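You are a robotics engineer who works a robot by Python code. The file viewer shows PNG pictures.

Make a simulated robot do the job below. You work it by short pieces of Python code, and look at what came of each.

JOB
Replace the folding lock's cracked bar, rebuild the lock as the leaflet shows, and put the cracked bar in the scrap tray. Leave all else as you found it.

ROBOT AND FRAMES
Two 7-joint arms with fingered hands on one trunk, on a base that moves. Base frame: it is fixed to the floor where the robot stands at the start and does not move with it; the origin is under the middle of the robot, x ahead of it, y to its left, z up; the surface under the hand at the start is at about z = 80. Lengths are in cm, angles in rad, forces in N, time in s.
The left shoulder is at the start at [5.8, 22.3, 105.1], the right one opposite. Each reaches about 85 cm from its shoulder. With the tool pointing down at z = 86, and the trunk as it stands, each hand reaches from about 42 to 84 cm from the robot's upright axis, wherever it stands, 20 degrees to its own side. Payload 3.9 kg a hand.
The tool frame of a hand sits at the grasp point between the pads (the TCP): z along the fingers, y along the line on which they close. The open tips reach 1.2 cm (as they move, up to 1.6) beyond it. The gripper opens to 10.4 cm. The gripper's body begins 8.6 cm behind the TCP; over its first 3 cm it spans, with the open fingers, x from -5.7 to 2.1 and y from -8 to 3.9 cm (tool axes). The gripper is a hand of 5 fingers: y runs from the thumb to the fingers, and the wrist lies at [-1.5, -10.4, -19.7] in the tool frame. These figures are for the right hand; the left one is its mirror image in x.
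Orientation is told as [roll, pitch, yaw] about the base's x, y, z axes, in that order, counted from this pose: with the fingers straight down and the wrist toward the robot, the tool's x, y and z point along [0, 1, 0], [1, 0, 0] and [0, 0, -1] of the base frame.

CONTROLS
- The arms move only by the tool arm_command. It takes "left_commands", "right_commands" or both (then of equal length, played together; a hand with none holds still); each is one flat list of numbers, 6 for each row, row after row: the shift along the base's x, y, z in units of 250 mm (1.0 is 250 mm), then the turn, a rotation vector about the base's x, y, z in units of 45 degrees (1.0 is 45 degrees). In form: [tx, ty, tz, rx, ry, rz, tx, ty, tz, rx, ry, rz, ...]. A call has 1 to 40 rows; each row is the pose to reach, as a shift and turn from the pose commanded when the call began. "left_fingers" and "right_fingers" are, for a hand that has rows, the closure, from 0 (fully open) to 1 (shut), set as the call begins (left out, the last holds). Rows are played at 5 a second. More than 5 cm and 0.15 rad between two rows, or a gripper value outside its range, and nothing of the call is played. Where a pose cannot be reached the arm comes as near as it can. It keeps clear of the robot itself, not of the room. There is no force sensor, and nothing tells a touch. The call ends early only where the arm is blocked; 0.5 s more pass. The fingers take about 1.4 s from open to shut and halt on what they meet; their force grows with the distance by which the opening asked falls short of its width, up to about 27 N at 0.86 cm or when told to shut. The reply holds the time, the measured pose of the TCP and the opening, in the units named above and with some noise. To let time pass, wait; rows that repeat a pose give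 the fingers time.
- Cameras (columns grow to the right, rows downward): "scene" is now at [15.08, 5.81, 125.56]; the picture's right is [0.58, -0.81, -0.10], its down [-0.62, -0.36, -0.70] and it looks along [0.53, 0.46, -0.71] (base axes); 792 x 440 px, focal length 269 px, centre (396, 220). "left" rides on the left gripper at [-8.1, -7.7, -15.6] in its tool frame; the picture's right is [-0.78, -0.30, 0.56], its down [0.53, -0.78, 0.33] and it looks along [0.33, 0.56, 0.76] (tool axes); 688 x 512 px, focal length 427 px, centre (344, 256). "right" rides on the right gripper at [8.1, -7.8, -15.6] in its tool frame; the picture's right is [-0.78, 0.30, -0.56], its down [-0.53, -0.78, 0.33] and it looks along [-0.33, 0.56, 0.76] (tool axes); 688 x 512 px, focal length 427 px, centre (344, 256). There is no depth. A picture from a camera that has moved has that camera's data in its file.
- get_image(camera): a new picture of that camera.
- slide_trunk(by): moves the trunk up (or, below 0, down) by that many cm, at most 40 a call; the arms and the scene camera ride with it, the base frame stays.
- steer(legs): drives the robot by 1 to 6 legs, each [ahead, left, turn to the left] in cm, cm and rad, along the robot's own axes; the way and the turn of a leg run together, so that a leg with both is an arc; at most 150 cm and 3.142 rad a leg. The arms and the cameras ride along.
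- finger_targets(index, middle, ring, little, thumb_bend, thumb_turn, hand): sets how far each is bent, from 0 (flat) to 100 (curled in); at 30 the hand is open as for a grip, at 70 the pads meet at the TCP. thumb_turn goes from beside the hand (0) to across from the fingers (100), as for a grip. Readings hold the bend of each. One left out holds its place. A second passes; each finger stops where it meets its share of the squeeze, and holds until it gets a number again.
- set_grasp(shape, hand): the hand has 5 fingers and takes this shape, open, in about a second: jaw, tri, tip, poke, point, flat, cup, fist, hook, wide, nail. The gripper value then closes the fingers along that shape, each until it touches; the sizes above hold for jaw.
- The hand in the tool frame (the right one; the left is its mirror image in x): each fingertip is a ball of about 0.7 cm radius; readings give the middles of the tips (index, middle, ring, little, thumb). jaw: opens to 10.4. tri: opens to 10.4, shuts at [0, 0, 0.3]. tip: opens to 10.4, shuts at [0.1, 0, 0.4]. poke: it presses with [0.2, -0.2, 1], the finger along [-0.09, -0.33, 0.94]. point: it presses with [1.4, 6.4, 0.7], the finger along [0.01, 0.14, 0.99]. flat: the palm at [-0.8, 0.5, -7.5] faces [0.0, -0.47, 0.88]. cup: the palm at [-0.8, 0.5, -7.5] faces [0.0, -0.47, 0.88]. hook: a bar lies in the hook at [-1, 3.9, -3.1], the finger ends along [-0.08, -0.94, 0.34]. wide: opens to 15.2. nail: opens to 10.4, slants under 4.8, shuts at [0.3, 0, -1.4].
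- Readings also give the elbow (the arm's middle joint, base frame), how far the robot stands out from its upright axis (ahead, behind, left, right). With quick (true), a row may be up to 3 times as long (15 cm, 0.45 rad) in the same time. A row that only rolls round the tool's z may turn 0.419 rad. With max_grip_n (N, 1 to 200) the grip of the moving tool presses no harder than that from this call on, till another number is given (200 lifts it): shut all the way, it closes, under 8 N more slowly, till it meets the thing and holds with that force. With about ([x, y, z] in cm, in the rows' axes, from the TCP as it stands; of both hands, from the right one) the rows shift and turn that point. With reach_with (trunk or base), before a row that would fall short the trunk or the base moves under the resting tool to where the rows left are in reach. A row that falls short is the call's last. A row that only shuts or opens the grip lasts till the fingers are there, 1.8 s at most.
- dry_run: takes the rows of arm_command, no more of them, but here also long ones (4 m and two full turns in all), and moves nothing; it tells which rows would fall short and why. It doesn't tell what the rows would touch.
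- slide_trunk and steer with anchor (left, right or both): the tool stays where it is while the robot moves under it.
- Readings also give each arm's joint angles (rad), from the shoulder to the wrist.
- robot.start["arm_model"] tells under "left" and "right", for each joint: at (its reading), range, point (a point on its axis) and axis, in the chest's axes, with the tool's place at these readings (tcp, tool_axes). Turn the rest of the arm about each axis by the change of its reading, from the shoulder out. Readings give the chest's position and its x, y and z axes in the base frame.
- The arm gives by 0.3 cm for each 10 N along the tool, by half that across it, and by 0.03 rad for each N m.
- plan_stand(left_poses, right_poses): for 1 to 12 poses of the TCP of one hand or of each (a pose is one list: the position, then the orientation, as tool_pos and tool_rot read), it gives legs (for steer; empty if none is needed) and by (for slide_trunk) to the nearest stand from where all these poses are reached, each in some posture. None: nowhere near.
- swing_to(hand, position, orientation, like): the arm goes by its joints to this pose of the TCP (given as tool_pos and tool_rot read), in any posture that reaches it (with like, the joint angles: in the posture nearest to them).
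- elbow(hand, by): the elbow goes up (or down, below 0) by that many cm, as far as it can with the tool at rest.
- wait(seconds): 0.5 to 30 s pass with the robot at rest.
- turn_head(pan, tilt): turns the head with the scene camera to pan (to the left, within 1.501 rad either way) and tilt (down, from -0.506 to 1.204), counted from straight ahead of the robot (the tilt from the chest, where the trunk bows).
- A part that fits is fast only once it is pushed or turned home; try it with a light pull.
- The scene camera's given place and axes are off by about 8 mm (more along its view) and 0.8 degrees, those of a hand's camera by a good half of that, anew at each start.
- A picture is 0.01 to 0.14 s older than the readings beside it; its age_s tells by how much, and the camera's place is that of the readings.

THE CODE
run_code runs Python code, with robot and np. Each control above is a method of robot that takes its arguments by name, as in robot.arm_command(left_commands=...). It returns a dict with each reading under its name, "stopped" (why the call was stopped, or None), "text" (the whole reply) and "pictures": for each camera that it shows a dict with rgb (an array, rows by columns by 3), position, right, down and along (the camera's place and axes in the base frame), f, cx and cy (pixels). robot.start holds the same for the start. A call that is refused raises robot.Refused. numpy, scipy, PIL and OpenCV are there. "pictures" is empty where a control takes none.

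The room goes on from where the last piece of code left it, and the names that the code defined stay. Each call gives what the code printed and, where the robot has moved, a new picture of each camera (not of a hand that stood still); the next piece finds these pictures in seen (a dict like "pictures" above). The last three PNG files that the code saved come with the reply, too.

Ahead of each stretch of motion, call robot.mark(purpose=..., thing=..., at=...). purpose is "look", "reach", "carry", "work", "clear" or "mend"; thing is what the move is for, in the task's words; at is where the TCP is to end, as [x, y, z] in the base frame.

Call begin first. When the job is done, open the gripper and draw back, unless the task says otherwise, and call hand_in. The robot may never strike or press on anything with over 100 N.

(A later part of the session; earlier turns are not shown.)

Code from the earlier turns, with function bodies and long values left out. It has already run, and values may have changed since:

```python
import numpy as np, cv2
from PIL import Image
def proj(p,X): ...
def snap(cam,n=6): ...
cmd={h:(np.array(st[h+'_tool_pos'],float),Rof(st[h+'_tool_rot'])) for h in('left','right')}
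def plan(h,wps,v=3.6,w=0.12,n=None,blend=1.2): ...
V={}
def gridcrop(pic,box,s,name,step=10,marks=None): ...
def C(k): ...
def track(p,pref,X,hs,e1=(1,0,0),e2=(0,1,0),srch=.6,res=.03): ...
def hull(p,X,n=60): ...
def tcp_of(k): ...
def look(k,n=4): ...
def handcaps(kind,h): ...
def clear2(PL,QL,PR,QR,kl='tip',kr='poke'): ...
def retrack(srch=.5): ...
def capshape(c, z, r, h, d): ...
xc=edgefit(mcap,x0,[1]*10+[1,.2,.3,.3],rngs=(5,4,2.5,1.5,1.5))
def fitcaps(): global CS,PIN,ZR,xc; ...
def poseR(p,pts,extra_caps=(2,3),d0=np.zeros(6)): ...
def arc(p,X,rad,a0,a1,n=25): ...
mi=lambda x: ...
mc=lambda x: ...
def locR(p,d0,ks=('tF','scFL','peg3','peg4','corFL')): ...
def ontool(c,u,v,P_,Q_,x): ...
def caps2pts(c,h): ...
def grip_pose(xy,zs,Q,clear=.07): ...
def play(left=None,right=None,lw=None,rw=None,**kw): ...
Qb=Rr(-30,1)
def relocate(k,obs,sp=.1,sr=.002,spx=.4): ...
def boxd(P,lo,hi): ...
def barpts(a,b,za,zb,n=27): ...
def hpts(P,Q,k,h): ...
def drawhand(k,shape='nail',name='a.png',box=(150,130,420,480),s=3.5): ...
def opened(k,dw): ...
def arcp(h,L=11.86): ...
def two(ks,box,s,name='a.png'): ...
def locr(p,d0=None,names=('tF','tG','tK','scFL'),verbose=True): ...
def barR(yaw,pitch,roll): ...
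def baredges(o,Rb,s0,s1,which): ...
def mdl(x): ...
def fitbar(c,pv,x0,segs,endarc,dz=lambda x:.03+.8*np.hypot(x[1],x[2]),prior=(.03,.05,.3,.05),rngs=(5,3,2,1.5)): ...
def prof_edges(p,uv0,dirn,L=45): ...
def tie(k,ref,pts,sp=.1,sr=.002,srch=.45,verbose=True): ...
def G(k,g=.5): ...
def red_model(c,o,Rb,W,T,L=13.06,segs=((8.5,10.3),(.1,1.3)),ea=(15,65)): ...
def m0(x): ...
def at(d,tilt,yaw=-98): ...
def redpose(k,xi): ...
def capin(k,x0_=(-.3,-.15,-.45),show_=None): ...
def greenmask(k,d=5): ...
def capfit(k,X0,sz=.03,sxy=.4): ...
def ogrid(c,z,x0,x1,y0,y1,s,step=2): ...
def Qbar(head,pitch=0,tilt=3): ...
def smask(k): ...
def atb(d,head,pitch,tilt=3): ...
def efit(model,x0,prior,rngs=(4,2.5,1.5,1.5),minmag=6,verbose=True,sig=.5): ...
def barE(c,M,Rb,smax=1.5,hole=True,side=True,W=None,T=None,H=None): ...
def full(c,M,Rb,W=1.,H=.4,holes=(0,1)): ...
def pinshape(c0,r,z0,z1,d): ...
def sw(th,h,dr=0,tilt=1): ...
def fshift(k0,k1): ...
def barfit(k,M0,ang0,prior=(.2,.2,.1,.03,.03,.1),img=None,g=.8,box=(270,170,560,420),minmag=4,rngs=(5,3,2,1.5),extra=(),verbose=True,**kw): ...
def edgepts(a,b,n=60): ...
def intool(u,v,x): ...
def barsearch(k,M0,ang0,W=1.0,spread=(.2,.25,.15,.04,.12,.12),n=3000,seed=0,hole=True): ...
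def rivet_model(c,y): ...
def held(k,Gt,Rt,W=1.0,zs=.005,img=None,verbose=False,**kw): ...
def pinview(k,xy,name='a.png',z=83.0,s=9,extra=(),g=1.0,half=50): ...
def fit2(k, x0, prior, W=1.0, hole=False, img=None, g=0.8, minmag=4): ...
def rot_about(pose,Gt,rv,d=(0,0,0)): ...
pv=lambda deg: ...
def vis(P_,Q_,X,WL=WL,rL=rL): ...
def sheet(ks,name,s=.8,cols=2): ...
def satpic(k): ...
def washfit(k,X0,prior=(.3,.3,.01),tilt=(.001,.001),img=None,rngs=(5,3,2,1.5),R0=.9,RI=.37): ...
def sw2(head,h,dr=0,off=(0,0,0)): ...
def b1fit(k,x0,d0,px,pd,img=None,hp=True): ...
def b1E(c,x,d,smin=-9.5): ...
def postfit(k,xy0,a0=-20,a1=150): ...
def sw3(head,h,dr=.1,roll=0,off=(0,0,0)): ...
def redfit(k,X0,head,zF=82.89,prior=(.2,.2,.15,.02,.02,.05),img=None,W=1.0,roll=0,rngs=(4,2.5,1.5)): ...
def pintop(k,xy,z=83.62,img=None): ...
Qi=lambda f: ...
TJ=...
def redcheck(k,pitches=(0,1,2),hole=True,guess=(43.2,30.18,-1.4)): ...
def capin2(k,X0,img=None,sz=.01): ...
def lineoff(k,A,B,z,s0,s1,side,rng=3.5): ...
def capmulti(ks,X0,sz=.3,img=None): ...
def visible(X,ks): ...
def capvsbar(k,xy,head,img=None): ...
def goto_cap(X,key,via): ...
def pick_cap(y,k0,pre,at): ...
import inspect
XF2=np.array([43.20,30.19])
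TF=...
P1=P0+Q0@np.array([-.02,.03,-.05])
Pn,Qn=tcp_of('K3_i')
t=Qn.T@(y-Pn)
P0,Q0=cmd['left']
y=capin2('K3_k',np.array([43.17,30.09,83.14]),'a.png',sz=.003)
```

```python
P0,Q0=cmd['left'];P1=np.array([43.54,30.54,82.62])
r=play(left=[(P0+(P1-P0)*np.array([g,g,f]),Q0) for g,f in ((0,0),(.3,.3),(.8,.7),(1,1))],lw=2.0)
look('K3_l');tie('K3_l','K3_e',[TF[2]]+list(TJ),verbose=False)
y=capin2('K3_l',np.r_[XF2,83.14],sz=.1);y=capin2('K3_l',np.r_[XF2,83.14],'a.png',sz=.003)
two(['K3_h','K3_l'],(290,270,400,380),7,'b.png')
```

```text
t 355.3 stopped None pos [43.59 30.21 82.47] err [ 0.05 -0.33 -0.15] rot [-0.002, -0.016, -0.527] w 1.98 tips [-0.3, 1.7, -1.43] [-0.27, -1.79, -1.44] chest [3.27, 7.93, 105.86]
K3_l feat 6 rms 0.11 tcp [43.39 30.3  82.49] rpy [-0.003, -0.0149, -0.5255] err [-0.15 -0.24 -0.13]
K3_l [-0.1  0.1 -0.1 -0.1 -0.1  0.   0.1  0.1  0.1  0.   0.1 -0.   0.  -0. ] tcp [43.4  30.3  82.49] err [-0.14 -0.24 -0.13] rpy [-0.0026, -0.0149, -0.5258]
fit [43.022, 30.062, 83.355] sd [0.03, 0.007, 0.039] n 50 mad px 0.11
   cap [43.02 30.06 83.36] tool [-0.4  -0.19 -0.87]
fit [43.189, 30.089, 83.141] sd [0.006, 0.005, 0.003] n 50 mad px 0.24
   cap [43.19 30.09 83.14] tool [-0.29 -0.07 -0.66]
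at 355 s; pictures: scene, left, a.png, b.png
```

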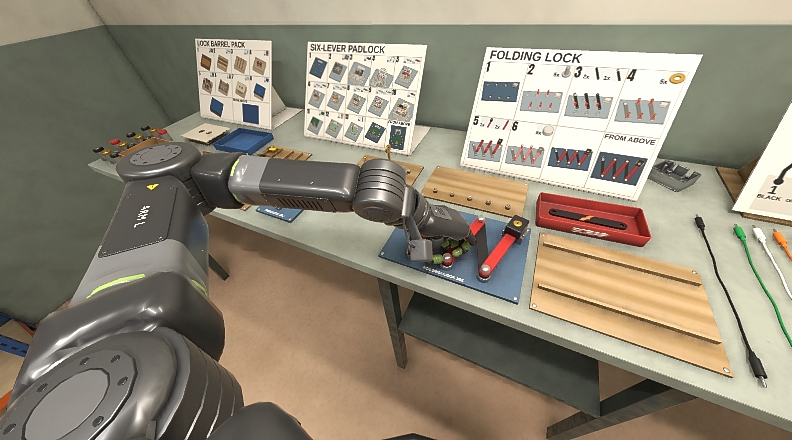

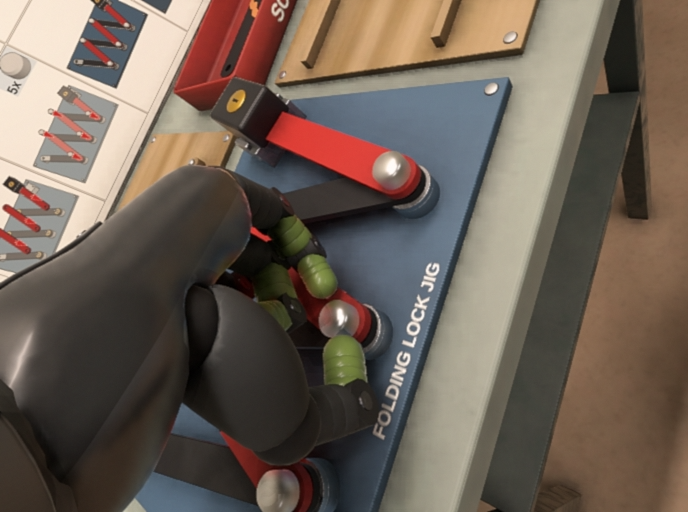

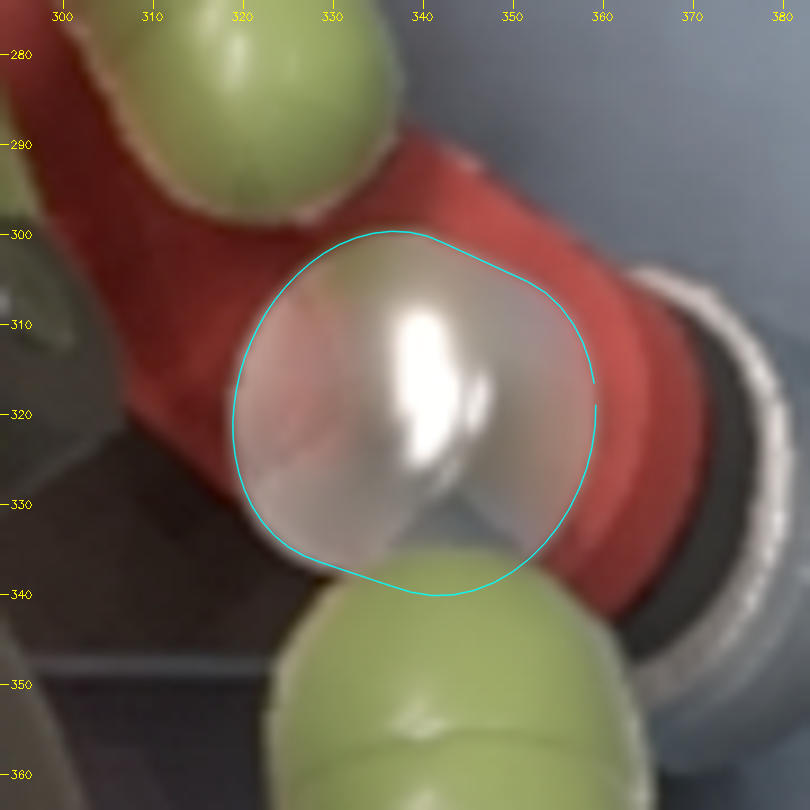

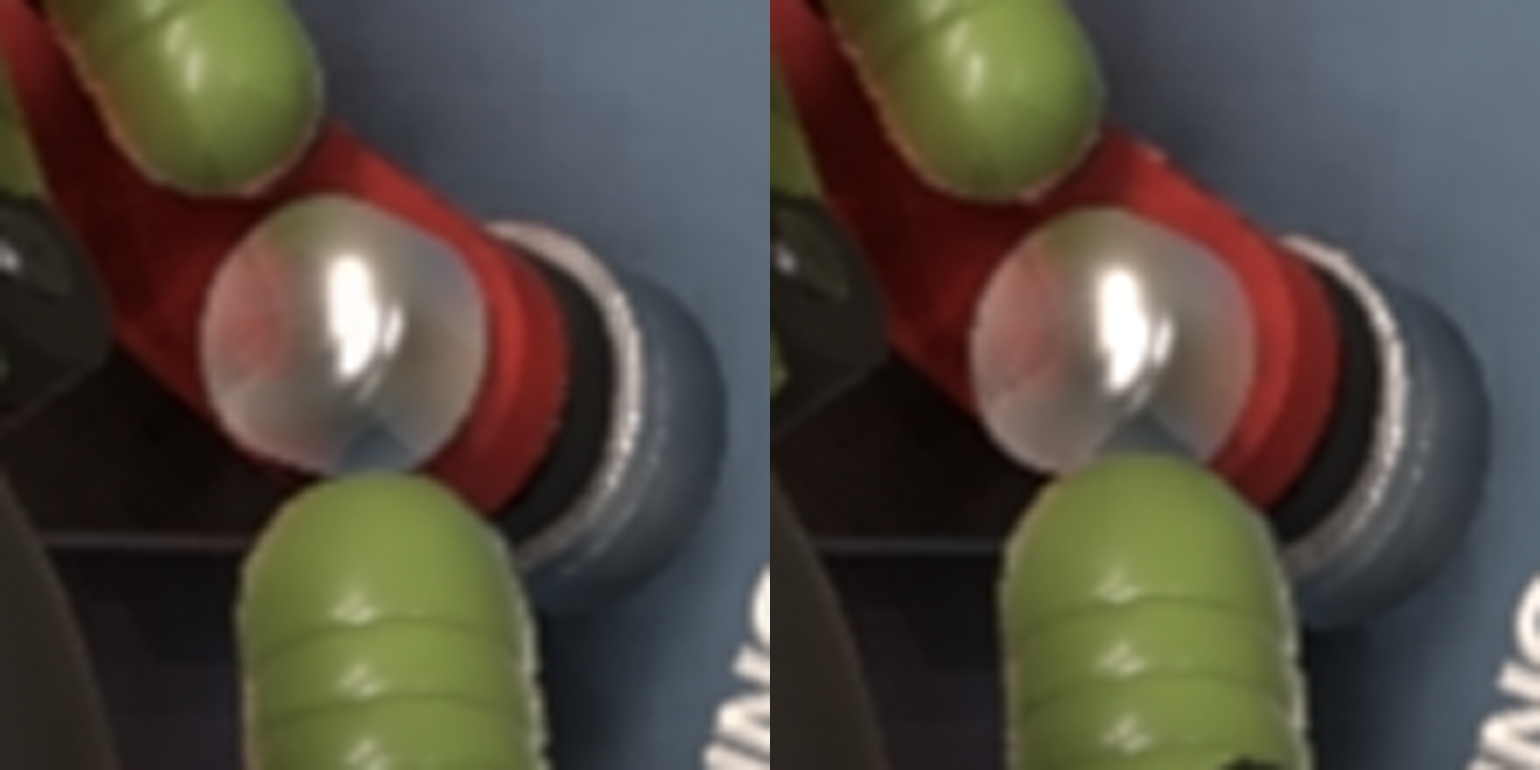

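```python
P0,Q0=cmd['left'];P1=P0+Q0@np.array([-.08,-.02,0]);PG=P1.copy()
r=play(left=[(P1,Q0)]*4,lw=0,max_grip_n=10)
look('K3_m');tie('K3_m','K3_e',[TF[2]]+list(TJ),verbose=False);y=capin2('K3_m',np.array([43.19,30.09,83.14]),sz=.003)
r=play(left=[(P1+[0,0,-h],Q0) for h in (.25,.55,.8,.85,.85,.45,.12)])
look('K3_n');tie('K3_n','K3_e',[TF[2]]+list(TJ),verbose=False);y=capin2('K3_n',np.array([43.19,30.09,83.14]),sz=.003)
Pn,Qn=tcp_of('K3_n');t=Qn.T@(y-Pn)
if abs(t[0]+.26)<.12:
    r=play(left=[(P1+[0,0,h],Q0) for h in (.05,.25,.42)])
    look('K3_o');tie('K3_o','K3_e',[TF[2]]+list(TJ),verbose=False)
    two(['K3_n','K3_o'],(280,260,410,390),6,'b.png')
else: two(['K3_m','K3_n'],(280,260,410,390),6,'b.png')
```

```text
t 356.6 stopped None pos [43.45 30.34 82.57] err [-0.03 -0.14 -0.05] rot [-0.002, -0.016, -0.524] w 1.43 tips [-0.29, 1.23, -1.35] [-0.17, -1.8, -1.53] chest [3.28, 7.92, 105.85]
K3_m feat 6 rms 0.09 tcp [43.39 30.27 82.54] rpy [-0.0019, -0.015, -0.5246] err [-0.1  -0.21 -0.08]
K3_m [-0.   0.  -0.1 -0.1 -0.1  0.   0.1  0.1  0.   0.   0.1  0.  -0.  -0.1] tcp [43.39 30.27 82.54] err [-0.1  -0.21 -0.08] rpy [-0.0016, -0.0151, -0.5244]
fit [43.131, 30.108, 83.141] sd [0.008, 0.005, 0.003] n 43 mad px 0.27
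   cap [43.13 30.11 83.14] tool [-0.27 -0.13 -0.6 ]
t 359.2 stopped None pos [43.45 30.24 82.46] err [-0.03 -0.24 -0.04] rot [0.0, -0.016, -0.527] w 1.16 tips [-0.3, 1.26, -1.37] [-0.23, -1.51, -1.55] chest [3.27, 7.93, 105.83]
K3_n feat 6 rms 0.09 tcp [43.3  30.25 82.45] rpy [-0.0021, -0.0146, -0.5257] err [-0.19 -0.23 -0.05]
K3_n [-0.   0.  -0.1 -0.2 -0.1  0.   0.1  0.1  0.1  0.   0.1  0.  -0.  -0.1] tcp [43.3  30.25 82.45] err [-0.18 -0.23 -0.05] rpy [-0.0018, -0.0149, -0.5256]
fit [43.187, 30.086, 83.141] sd [0.008, 0.005, 0.003] n 38 mad px 0.26
   cap [43.19 30.09 83.14] tool [-0.2  -0.01 -0.69]
t 360.4 stopped None pos [43.49 30.31 82.73] err [ 0.01 -0.17 -0.31] rot [0.001, -0.014, -0.527] w 0.68 tips [-0.42, 0.97, -1.25] [-0.28, -1.45, -1.44] chest [3.31, 7.95, 105.85]
K3_o feat 4 rms 0.05 tcp [43.37 30.29 82.79] rpy [-0.0009, -0.0144, -0.5253] err [-0.11 -0.19 -0.25]
K3_o [-0.   0.  -0.  -0.  -0.1  0.   0.   0.1  0.1  0.   0.1 -0.  -0.1 -0. ] tcp [43.37 30.29 82.8 ] err [-0.11 -0.19 -0.24] rpy [-0.0012, -0.0137, -0.5253]
at 360 s; pictures: scene, left, b.png
```

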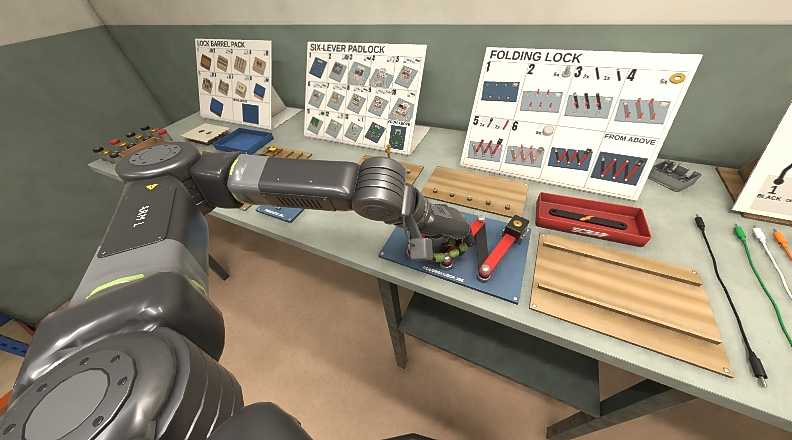

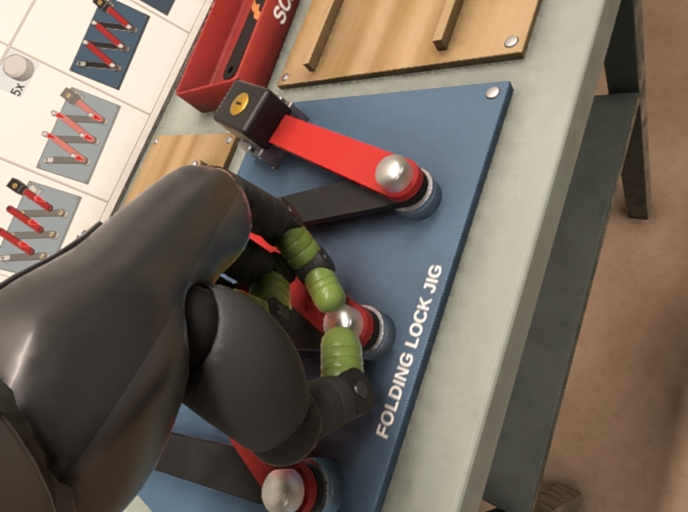

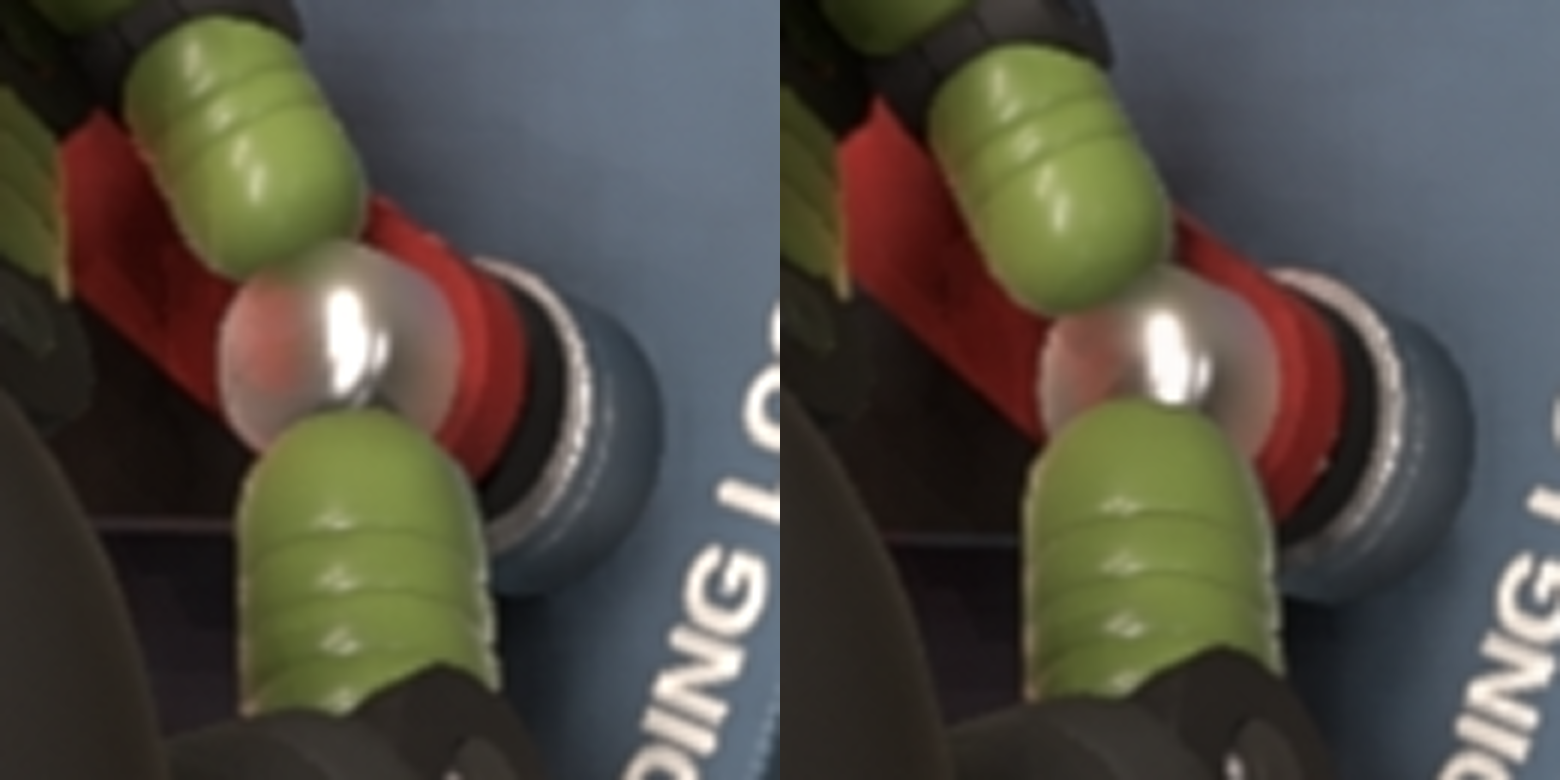

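```python
for nm,X in (('F3',[45.05,23.18,83.14]),('F1',[41.29,37.15,83.14])):
    for k in ('K3_e','K3_l','K3_o'):
        print(nm,k);
        try:
            capin2(k,np.array(X),sz=.003)
        except Exception as e:print(e)
```

```text
F3 K3_e
fit [45.087, 23.152, 83.14] sd [0.005, 0.004, 0.003] n 59 mad px 0.11
   cap [45.09 23.15 83.14] tool [-5.6   5.13  2.6 ]
F3 K3_l
fit [45.093, 23.154, 83.141] sd [0.006, 0.004, 0.003] n 59 mad px 0.19
   cap [45.09 23.15 83.14] tool [-5.33  5.06 -0.57]
F3 K3_o
fit [45.092, 23.157, 83.141] sd [0.005, 0.004, 0.003] n 59 mad px 0.16
   cap [45.09 23.16 83.14] tool [-5.31  5.07 -0.26]
F1 K3_e
fit [41.132, 36.951, 83.411] sd [0.021, 0.021, 0.041] n 60 mad px 0.09
   cap [41.13 36.95 83.41] tool [ 4.37 -5.19  2.18]
F1 K3_l
fit [41.285, 37.072, 83.141] sd [0.005, 0.005, 0.003] n 44 mad px 0.17
   cap [41.28 37.07 83.14] tool [ 4.8  -5.22 -0.74]
F1 K3_o
fit [41.284, 37.072, 83.141] sd [0.005, 0.005, 0.003] n 46 mad px 0.19
   cap [41.28 37.07 83.14] tool [ 4.82 -5.2  -0.42]
at 360 s; pictures: none, as the robot has not moved
```

```python
for nm,X,ks in (('F1',[41.29,37.1,83.14],['K3_e','K3_l','K3_o']),('F3',[45.09,23.15,83.14],['K3_e','K3_l','K3_o'])):
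    print(nm,capmulti(ks,np.array(X),.3))
ims=[]
for k,X in (('K3_e',[41.29,37.1,83.14]),('K3_e',[45.09,23.15,83.14])):
    c=C(k);u,v=proj(c,np.array(X)).astype(int);v=min(v,512-46)
    ims.append(gridcrop(G(k,.8),(u-45,v-45,u+55,v+45),8,'tmp.png',marks=[(hull(c,np.array(X)+capshape((0,0),0,*xc[11:])),(0,255,255))]))
Image.fromarray(np.concatenate(ims,1)).save('a.png')
```

```text
fit [41.158, 36.967, 83.346] sd [0.015, 0.015, 0.025] n 149 mad px 0.27
F1 [41.16 36.97 83.35]
fit [45.015, 23.18, 83.235] sd [0.018, 0.006, 0.023] n 176 mad px 0.15
F3 [45.02 23.18 83.23]
at 360 s; pictures: tmp.png, a.png
```

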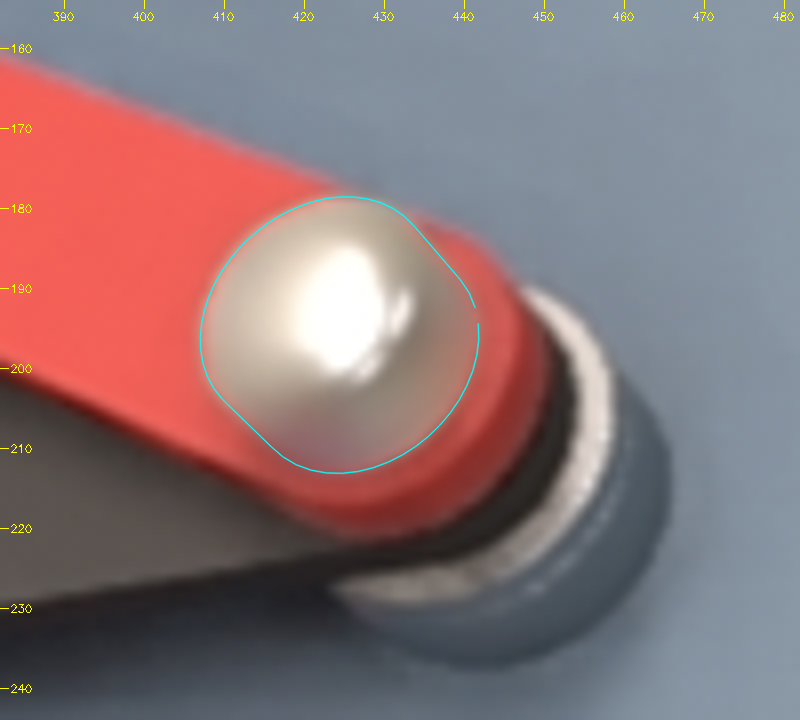

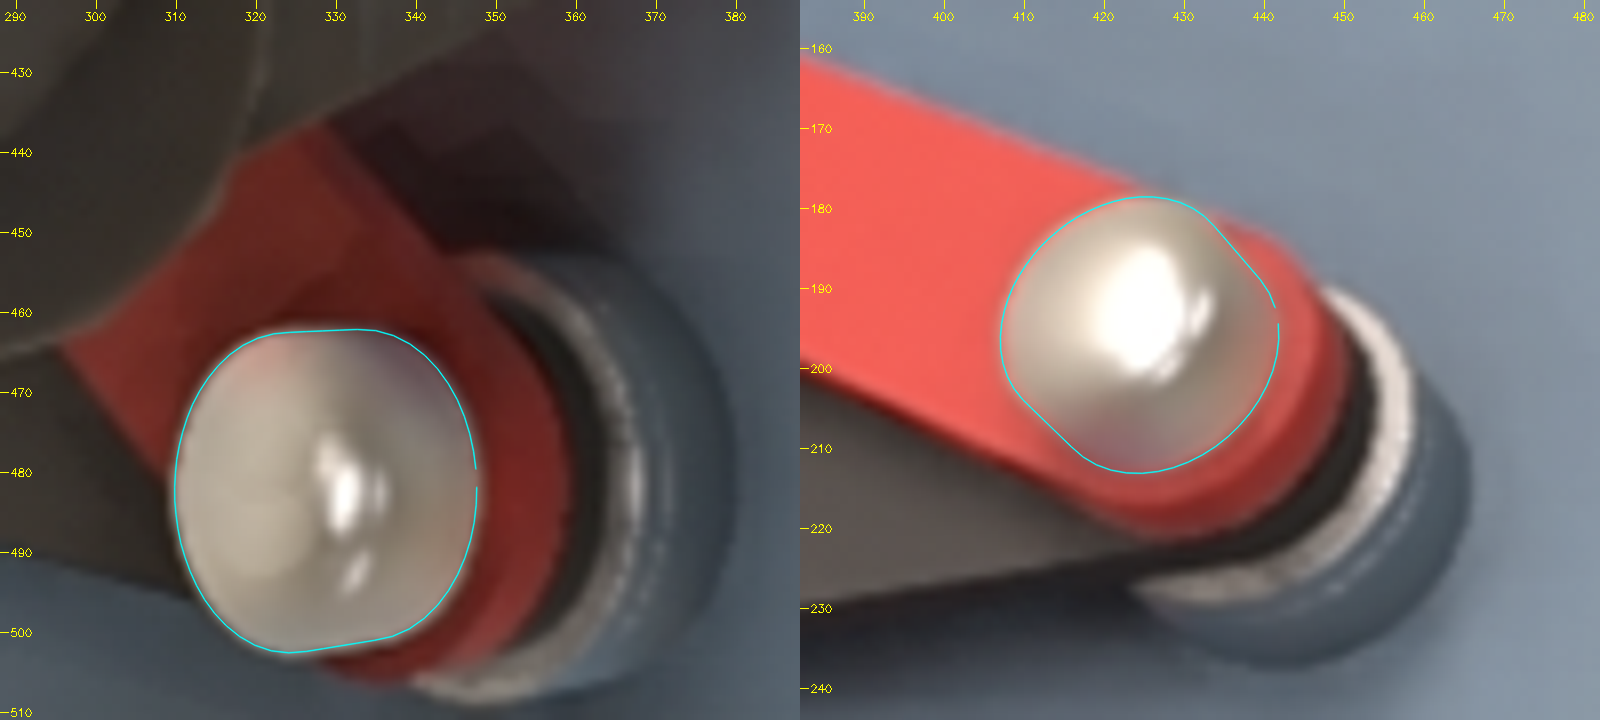

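```python
robot.mark(purpose='clear',thing='cap',at=[43.4,30.3,84.2])
P0,Q0=cmd['left']
r=play(left=[(P0,Q0)]*1,lw=2.4,max_grip_n=10)
XF3=np.array([45.09,23.15,83.14]);WANT=np.array([-.22,-.05,-.66])
Pt=XF3-Qb@WANT+[.15,.23,.12]
robot.mark(purpose='reach',thing='cap',at=[float(v) for v in Pt-[.15,.23,.12]])
ps=plan('left',[(P0+[0,-.1,1.6],Qb),(Pt+[-.3,1.2,2.2],Qb),(Pt+[0,0,1.1],Qb)],v=2.6,blend=.5);print(np.array([p for p,_ in ps]))
r=play(left=ps);look('K4_a');y=capin2('K4_a',XF3,'a.png',sz=.003)
```

```text
t 361.9 stopped None pos [43.44 30.3  82.73] err [-0.04 -0.18 -0.31] rot [0.0, -0.014, -0.527] w 2.36 tips [-0.31, 1.92, -1.32] [-0.28, -2.12, -1.48] chest [3.29, 7.95, 105.85]
[[43.48 30.45 83.54]
 [43.62 29.92 84.6 ]
 [44.3  27.54 84.72]
 [44.99 25.11 84.74]
 [45.31 23.91 84.04]
 [45.4  23.54 83.7 ]]
t 363.5 stopped None pos [45.29 23.46 83.38] err [-0.11 -0.08 -0.32] rot [0.0, -0.012, -0.527] w 2.36 tips [-0.31, 1.92, -1.32] [-0.28, -2.12, -1.48] chest [3.34, 7.93, 105.75]
K4_a feat 0 rms 0 tcp [45.33 23.49 83.42] rpy [-0.0011, -0.0121, -0.5259] err [-0.07 -0.05 -0.28]
fit [45.191, 23.206, 83.141] sd [0.004, 0.004, 0.003] n 54 mad px 0.13
   cap [45.19 23.21 83.14] tool [-0.31  0.02  0.28]
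at 364 s; pictures: scene, left, a.png
```

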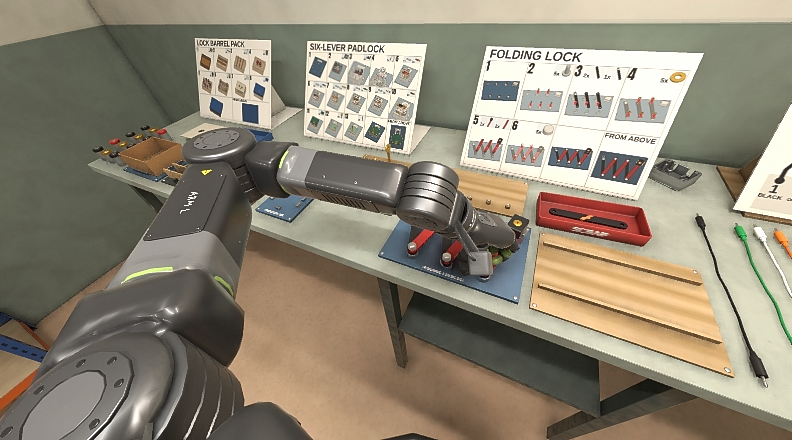

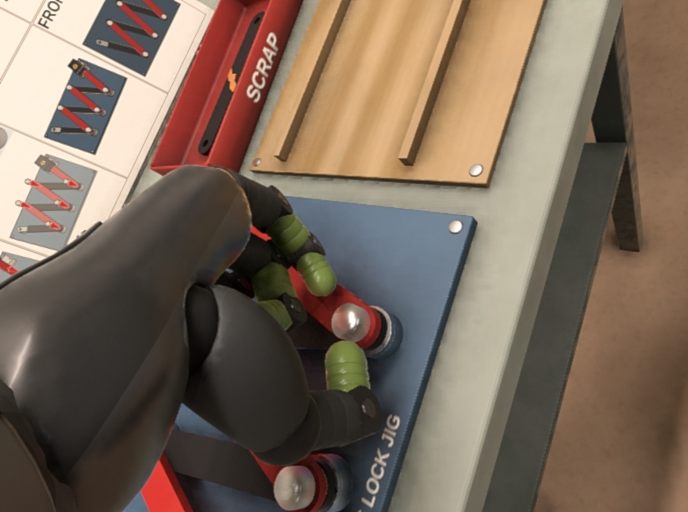

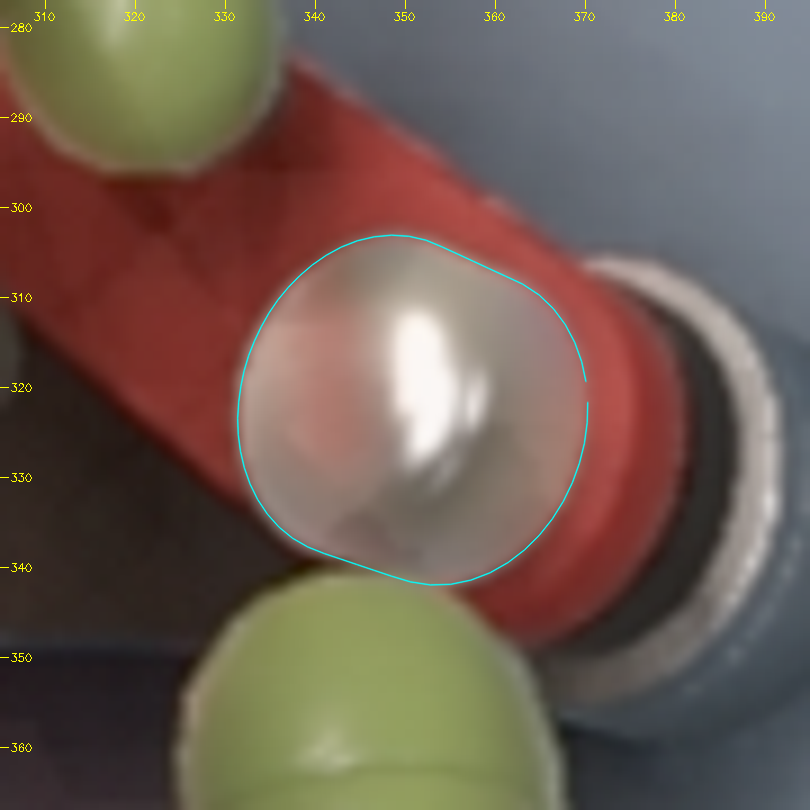

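```python
TG=[(np.array([44.61,16.74,80.82]),.5),(np.array([42.,26.4,80.78]),.55),(np.array([41.5,28.3,80.78]),.5),(np.array([43.9,22.9,81.9]),.5)]
tie('K4_a','K3_e',TG);y=capin2('K4_a',XF3,sz=.003)
Pn,Qn=tcp_of('K4_a');t=Qn.T@(y-Pn);P0,Q0=cmd['left'];d=Q0@(t-WANT)+[0,0,-.08];print(d)
r=play(left=[(P0+d*np.array([g,g,f]),Q0) for g,f in ((.8,.4),(1,.8),(1,1))])
look('K4_b');tie('K4_b','K3_e',TG,verbose=False);y=capin2('K4_b',XF3,'a.png',sz=.003)
```

```text
[44.61 16.74 80.82] [-2.6  0.7] 0.984
   [42.   26.4  80.78] [-2.3 -0.9] 0.809
   [41.5  28.3  80.78] None 0
   [43.9 22.9 81.9] [-2.2 -0.3] 0.954
K4_a [ 0.1 -0.1 -0.   0.1] tcp [45.19 23.43 83.49] err [-0.21 -0.11 -0.21] rpy [-0.0014, -0.0121, -0.5261]
fit [45.097, 23.154, 83.141] sd [0.005, 0.004, 0.003] n 55 mad px 0.18
   cap [45.1  23.15 83.14] tool [-0.28  0.05  0.35]
[ 0.07 -0.11 -1.09]
t 364.5 stopped None pos [45.44 23.37 82.48] err [-0.04 -0.06 -0.13] rot [-0.003, -0.014, -0.524] w 2.34 tips [-0.31, 1.92, -1.32] [-0.28, -2.12, -1.48] chest [3.32, 7.93, 105.75]
K4_b feat 0 rms 0 tcp [45.45 23.37 82.46] rpy [-0.0023, -0.0133, -0.5241] err [-0.03 -0.05 -0.15]
K4_b [ 0.1 -0.1 -0.1  0.1] tcp [45.31 23.26 82.55] err [-0.17 -0.16 -0.06] rpy [-0.0025, -0.0133, -0.5247]
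fit [45.106, 23.181, 83.141] sd [0.006, 0.006, 0.003] n 54 mad px 0.31
   cap [45.11 23.18 83.14] tool [-0.18 -0.13 -0.59]
at 365 s; pictures: scene, left, a.png
```

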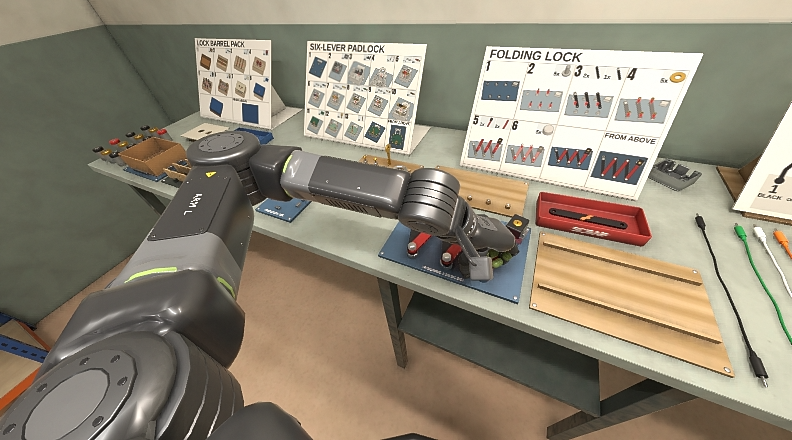

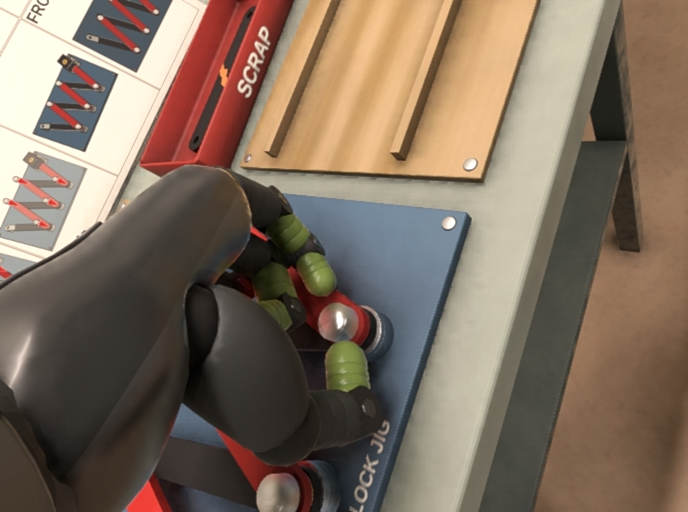

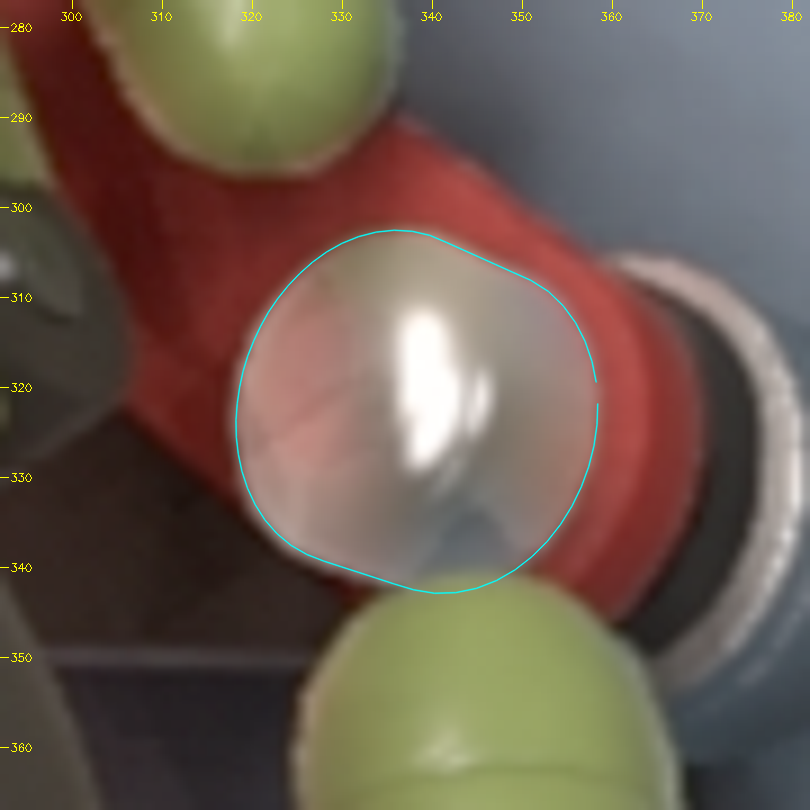

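```python
def press_pull(pre,X,e,TT,ref):
    P0,Q0=cmd['left'];P1=P0+Q0@np.array(e)
    robot.mark(purpose='work',thing='cap',at=[float(v) for v in P1])
    r=play(left=[(P1,Q0)]*5,lw=0,max_grip_n=10)
    look(pre+'_c');tie(pre+'_c',ref,TT,verbose=False);y=capin2(pre+'_c',X,sz=.003)
    Pn,Qn=tcp_of(pre+'_c');t=Qn.T@(y-Pn)
    if abs(t[0]+.25)>.12:print('off');return
    r=play(left=[(P1+[0,0,-h],Q0) for h in (.25,.55,.8,.85,.85,.45,.12)])
    look(pre+'_d');tie(pre+'_d',ref,TT,verbose=False);y=capin2(pre+'_d',X,sz=.003)
    Pn,Qn=tcp_of(pre+'_d');t=Qn.T@(y-Pn)
    if abs(t[0]+.26)<.15:
        r=play(left=[(P1+[0,0,h],Q0) for h in (.05,.25,.42)])
        look(pre+'_e');tie(pre+'_e',ref,TT,verbose=False)
        two([pre+'_d',pre+'_e'],(280,260,410,390),6,'b.png')
    else: two([pre+'_c',pre+'_d'],(280,260,410,390),6,'b.png')
TG2=[(np.array([44.61,16.74,80.82]),.5),(np.array([42.,26.4,80.78]),.55),(np.array([43.6,22.6,81.3]),.4)]
press_pull('K4',XF3,[.03,-.06,.05],TG2,'K4_b')
```

```text
t 366.4 stopped None pos [45.46 23.2  82.46] err [ 0.02 -0.28 -0.1 ] rot [-0.003, -0.014, -0.524] w 1.0 tips [-0.35, 1.08, -1.47] [-0.25, -1.48, -1.52] chest [3.29, 7.94, 105.75]
K4_c feat 0 rms 0 tcp [45.42 23.29 82.49] rpy [-0.0027, -0.0132, -0.525] err [-0.02 -0.19 -0.07]
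K4_c [ 0.1 -0.  -0.1  0.1] tcp [45.24 23.29 82.51] err [-0.2  -0.19 -0.05] rpy [-0.0027, -0.013, -0.5258]
fit [45.053, 23.113, 83.141] sd [0.01, 0.005, 0.003] n 36 mad px 0.34
   cap [45.05 23.11 83.14] tool [-0.25 -0.06 -0.63]
t 368.3 stopped None pos [45.45 23.15 82.37] err [ 0.01 -0.33 -0.07] rot [-0.003, -0.014, -0.524] w 0.55 tips [-0.39, 0.68, -1.51] [-0.23, -1.18, -1.6] chest [3.3, 7.94, 105.74]
K4_d feat 0 rms 0 tcp [45.43 23.16 82.41] rpy [-0.0015, -0.0135, -0.5243] err [-0.01 -0.32 -0.03]
K4_d [ 0.1  0.1 -0.1 -0.1] tcp [45.35 23.14 82.35] err [-0.09 -0.34 -0.09] rpy [-0.0011, -0.013, -0.5254]
fit [45.205, 23.046, 83.14] sd [0.01, 0.007, 0.003] n 28 mad px 0.37
   cap [45.21 23.05 83.14] tool [-0.15 -0.06 -0.79]
t 370.0 stopped None pos [45.35 23.25 82.85] err [-0.09 -0.23 -0.13] rot [0.0, -0.012, -0.525] w 0.34 tips [-0.36, 0.7, -1.33] [-0.13, -1.11, -1.53] chest [3.33, 7.94, 105.74]
K4_e feat 0 rms 0 tcp [45.39 23.23 82.81] rpy [-0.0009, -0.0117, -0.5246] err [-0.05 -0.25 -0.17]
K4_e [ 0. -0.  0.  0.] tcp [45.29 23.15 82.78] err [-0.15 -0.33 -0.2 ] rpy [-0.0011, -0.0117, -0.5247]
at 370 s; pictures: scene, left, b.png
```

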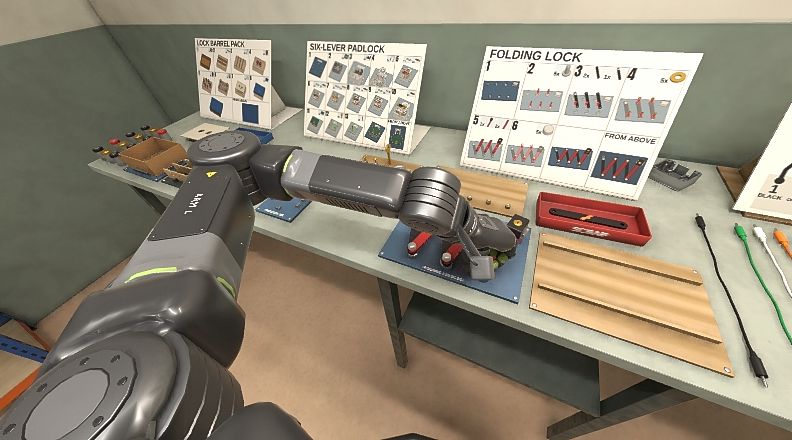

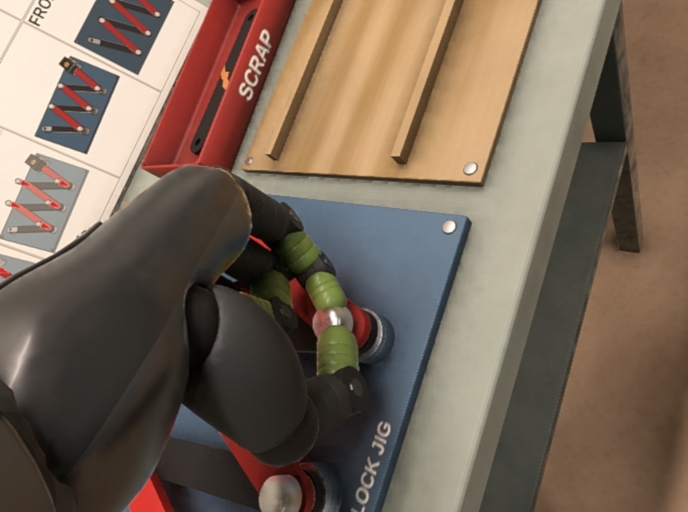

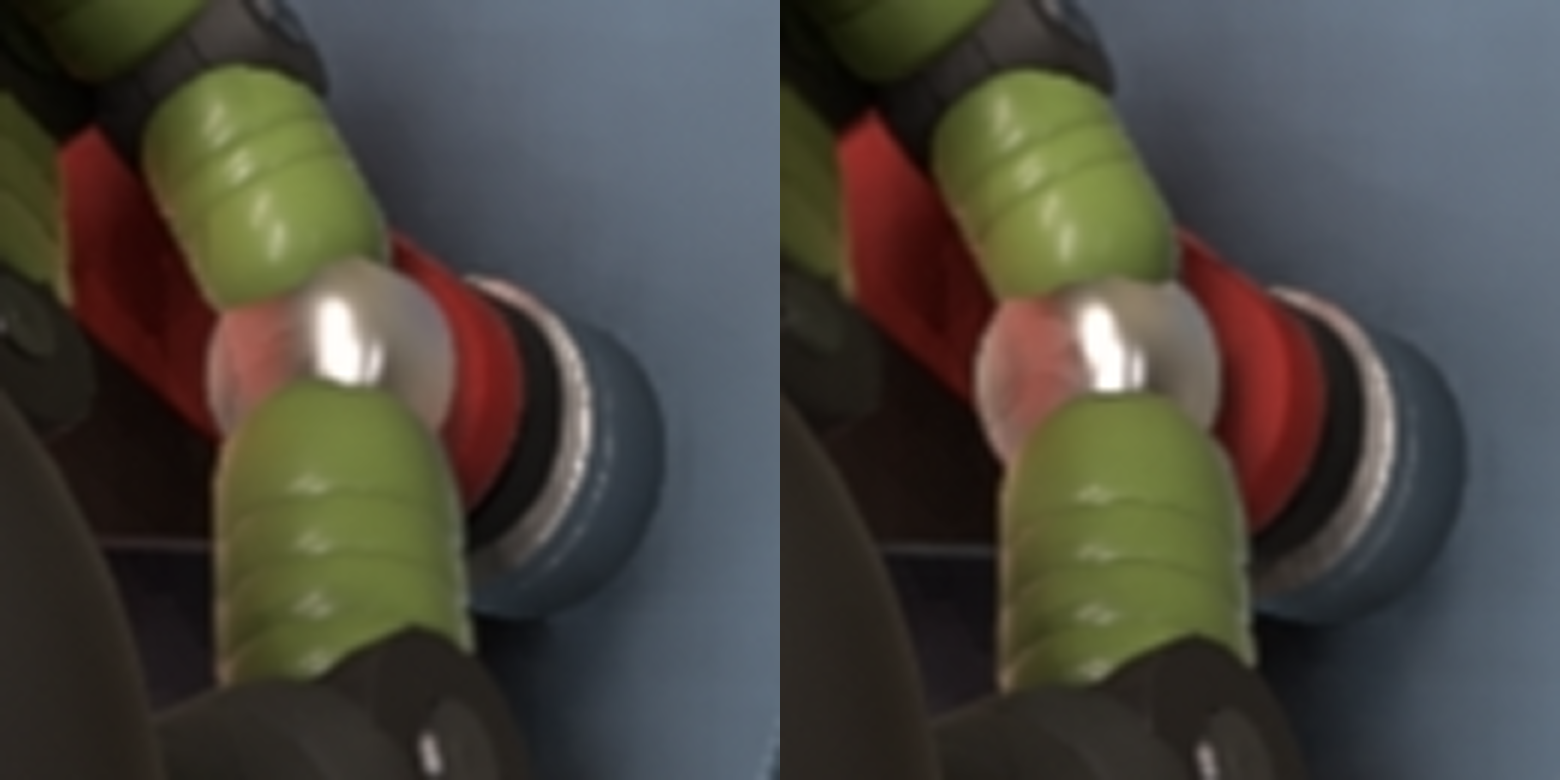

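```python
look('K4_e2');tie('K4_e2','K4_b',TG2)
for z in (83.5,83.7,83.9):y=capin2('K4_e2',np.array([45.12,23.1,z]),'a.png' if z==83.7 else None,sz=.003)
y=capin2('K4_e2',np.array([45.12,23.1,83.7]),sz=.3)
sheet_=two(['K4_c','K4_e2'],(295,275,375,355),10,'b.png')
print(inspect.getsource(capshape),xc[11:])
```

```text
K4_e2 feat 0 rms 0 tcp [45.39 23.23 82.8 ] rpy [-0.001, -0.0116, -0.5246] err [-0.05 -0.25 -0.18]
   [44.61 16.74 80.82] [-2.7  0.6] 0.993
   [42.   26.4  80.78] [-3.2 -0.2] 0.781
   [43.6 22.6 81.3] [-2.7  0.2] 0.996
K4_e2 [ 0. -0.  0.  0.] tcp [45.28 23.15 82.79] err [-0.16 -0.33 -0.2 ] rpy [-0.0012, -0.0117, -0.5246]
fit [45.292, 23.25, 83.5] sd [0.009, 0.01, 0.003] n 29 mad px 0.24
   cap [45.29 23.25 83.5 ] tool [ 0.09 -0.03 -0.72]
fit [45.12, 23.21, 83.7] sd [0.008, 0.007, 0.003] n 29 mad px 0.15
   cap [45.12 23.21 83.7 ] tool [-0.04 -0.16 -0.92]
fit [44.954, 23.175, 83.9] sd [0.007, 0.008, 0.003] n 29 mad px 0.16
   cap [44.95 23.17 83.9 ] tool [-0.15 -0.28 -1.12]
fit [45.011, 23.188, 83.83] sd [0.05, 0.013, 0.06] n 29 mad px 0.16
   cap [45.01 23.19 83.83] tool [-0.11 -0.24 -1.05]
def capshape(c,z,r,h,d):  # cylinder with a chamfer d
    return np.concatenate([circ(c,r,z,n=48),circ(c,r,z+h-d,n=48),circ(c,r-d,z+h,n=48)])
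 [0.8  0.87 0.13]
at 371 s; pictures: a.png, b.png
```

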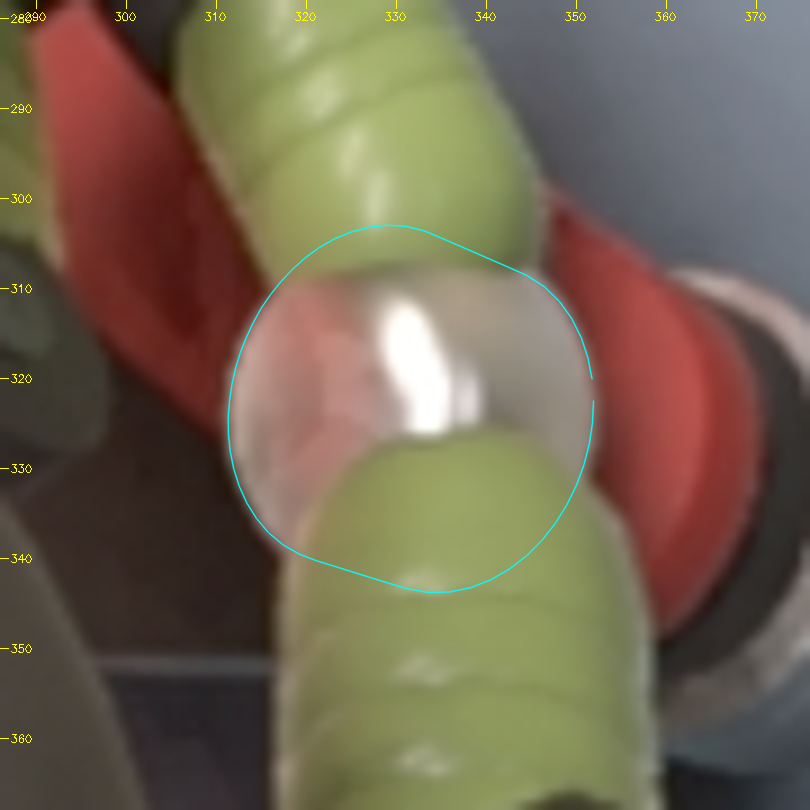

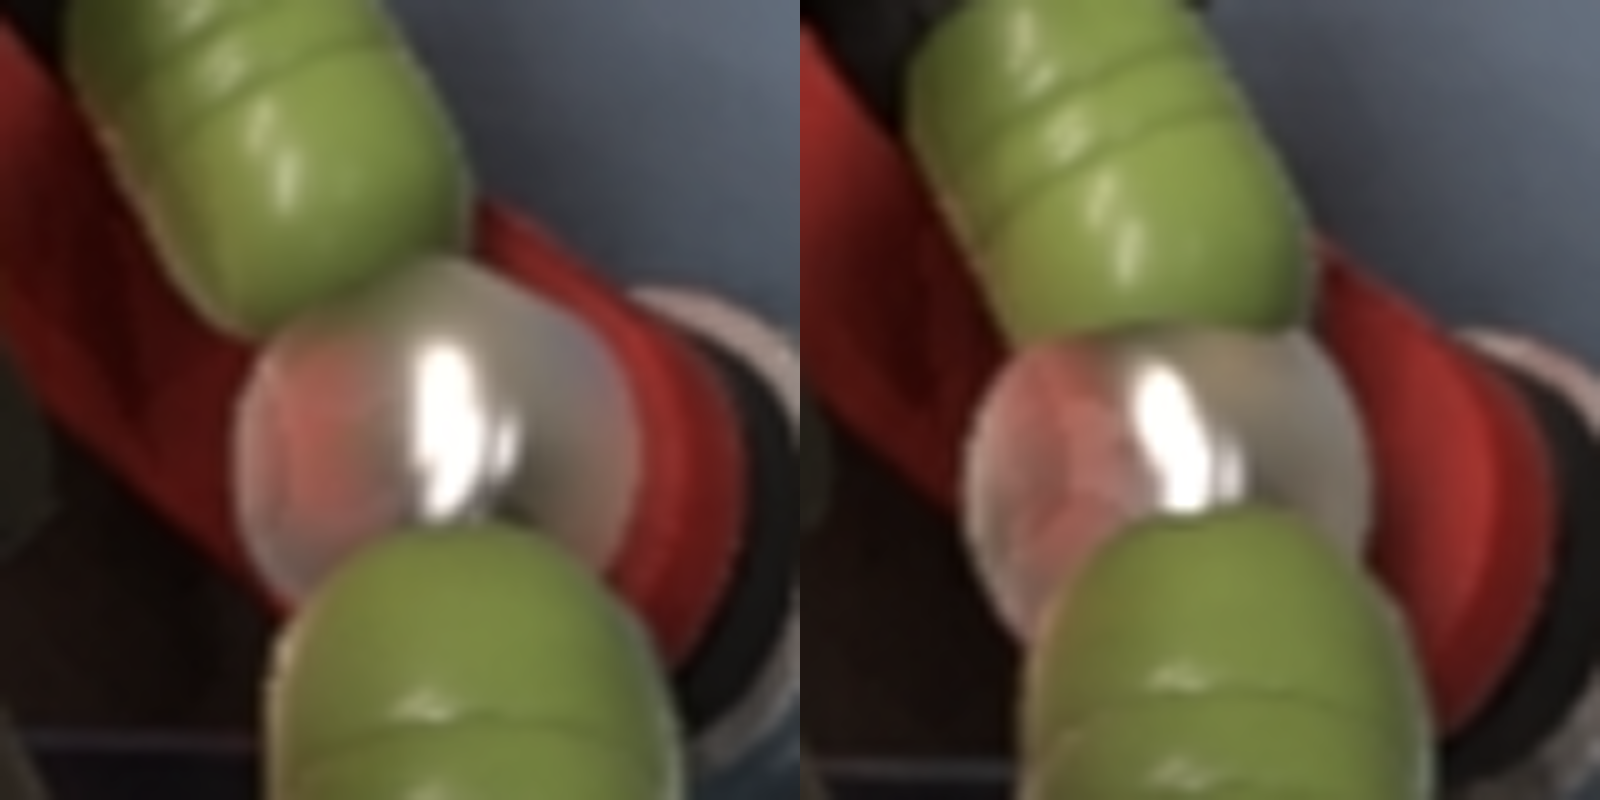

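```python
pr=snap('right',4);print(pr['position'],pr['along'],proj(pr,np.array([45.1,23.2,84.])))
Image.fromarray(np.clip(pr['rgb'],0,255).astype(np.uint8)).save('a.png')
ps_=snap('scene',6);u,v=proj(ps_,np.array([45.1,23.2,84.])).astype(int);print(u,v)
Image.fromarray(np.clip(ps_['rgb'][v-30:v+30,u-40:u+40],0,255).astype(np.uint8)).resize((960,720),Image.BICUBIC).save('b.png')
ims=[]
for k in ('K4_c','K4_d','K4_e2'):
    a=G(k,.6)['rgb'][295:350,305:365];ims.append(np.array(Image.fromarray(np.clip(a,0,255).astype(np.uint8)).resize((600,550),Image.LANCZOS)))
Image.fromarray(np.concatenate(ims,1)).save('c.png')
```

```text
[ 32.19 -18.56 108.06] [ 0.83  0.02 -0.55] [-292.73 -136.5 ]
487 267
at 371 s; pictures: a.png, b.png, c.png
```

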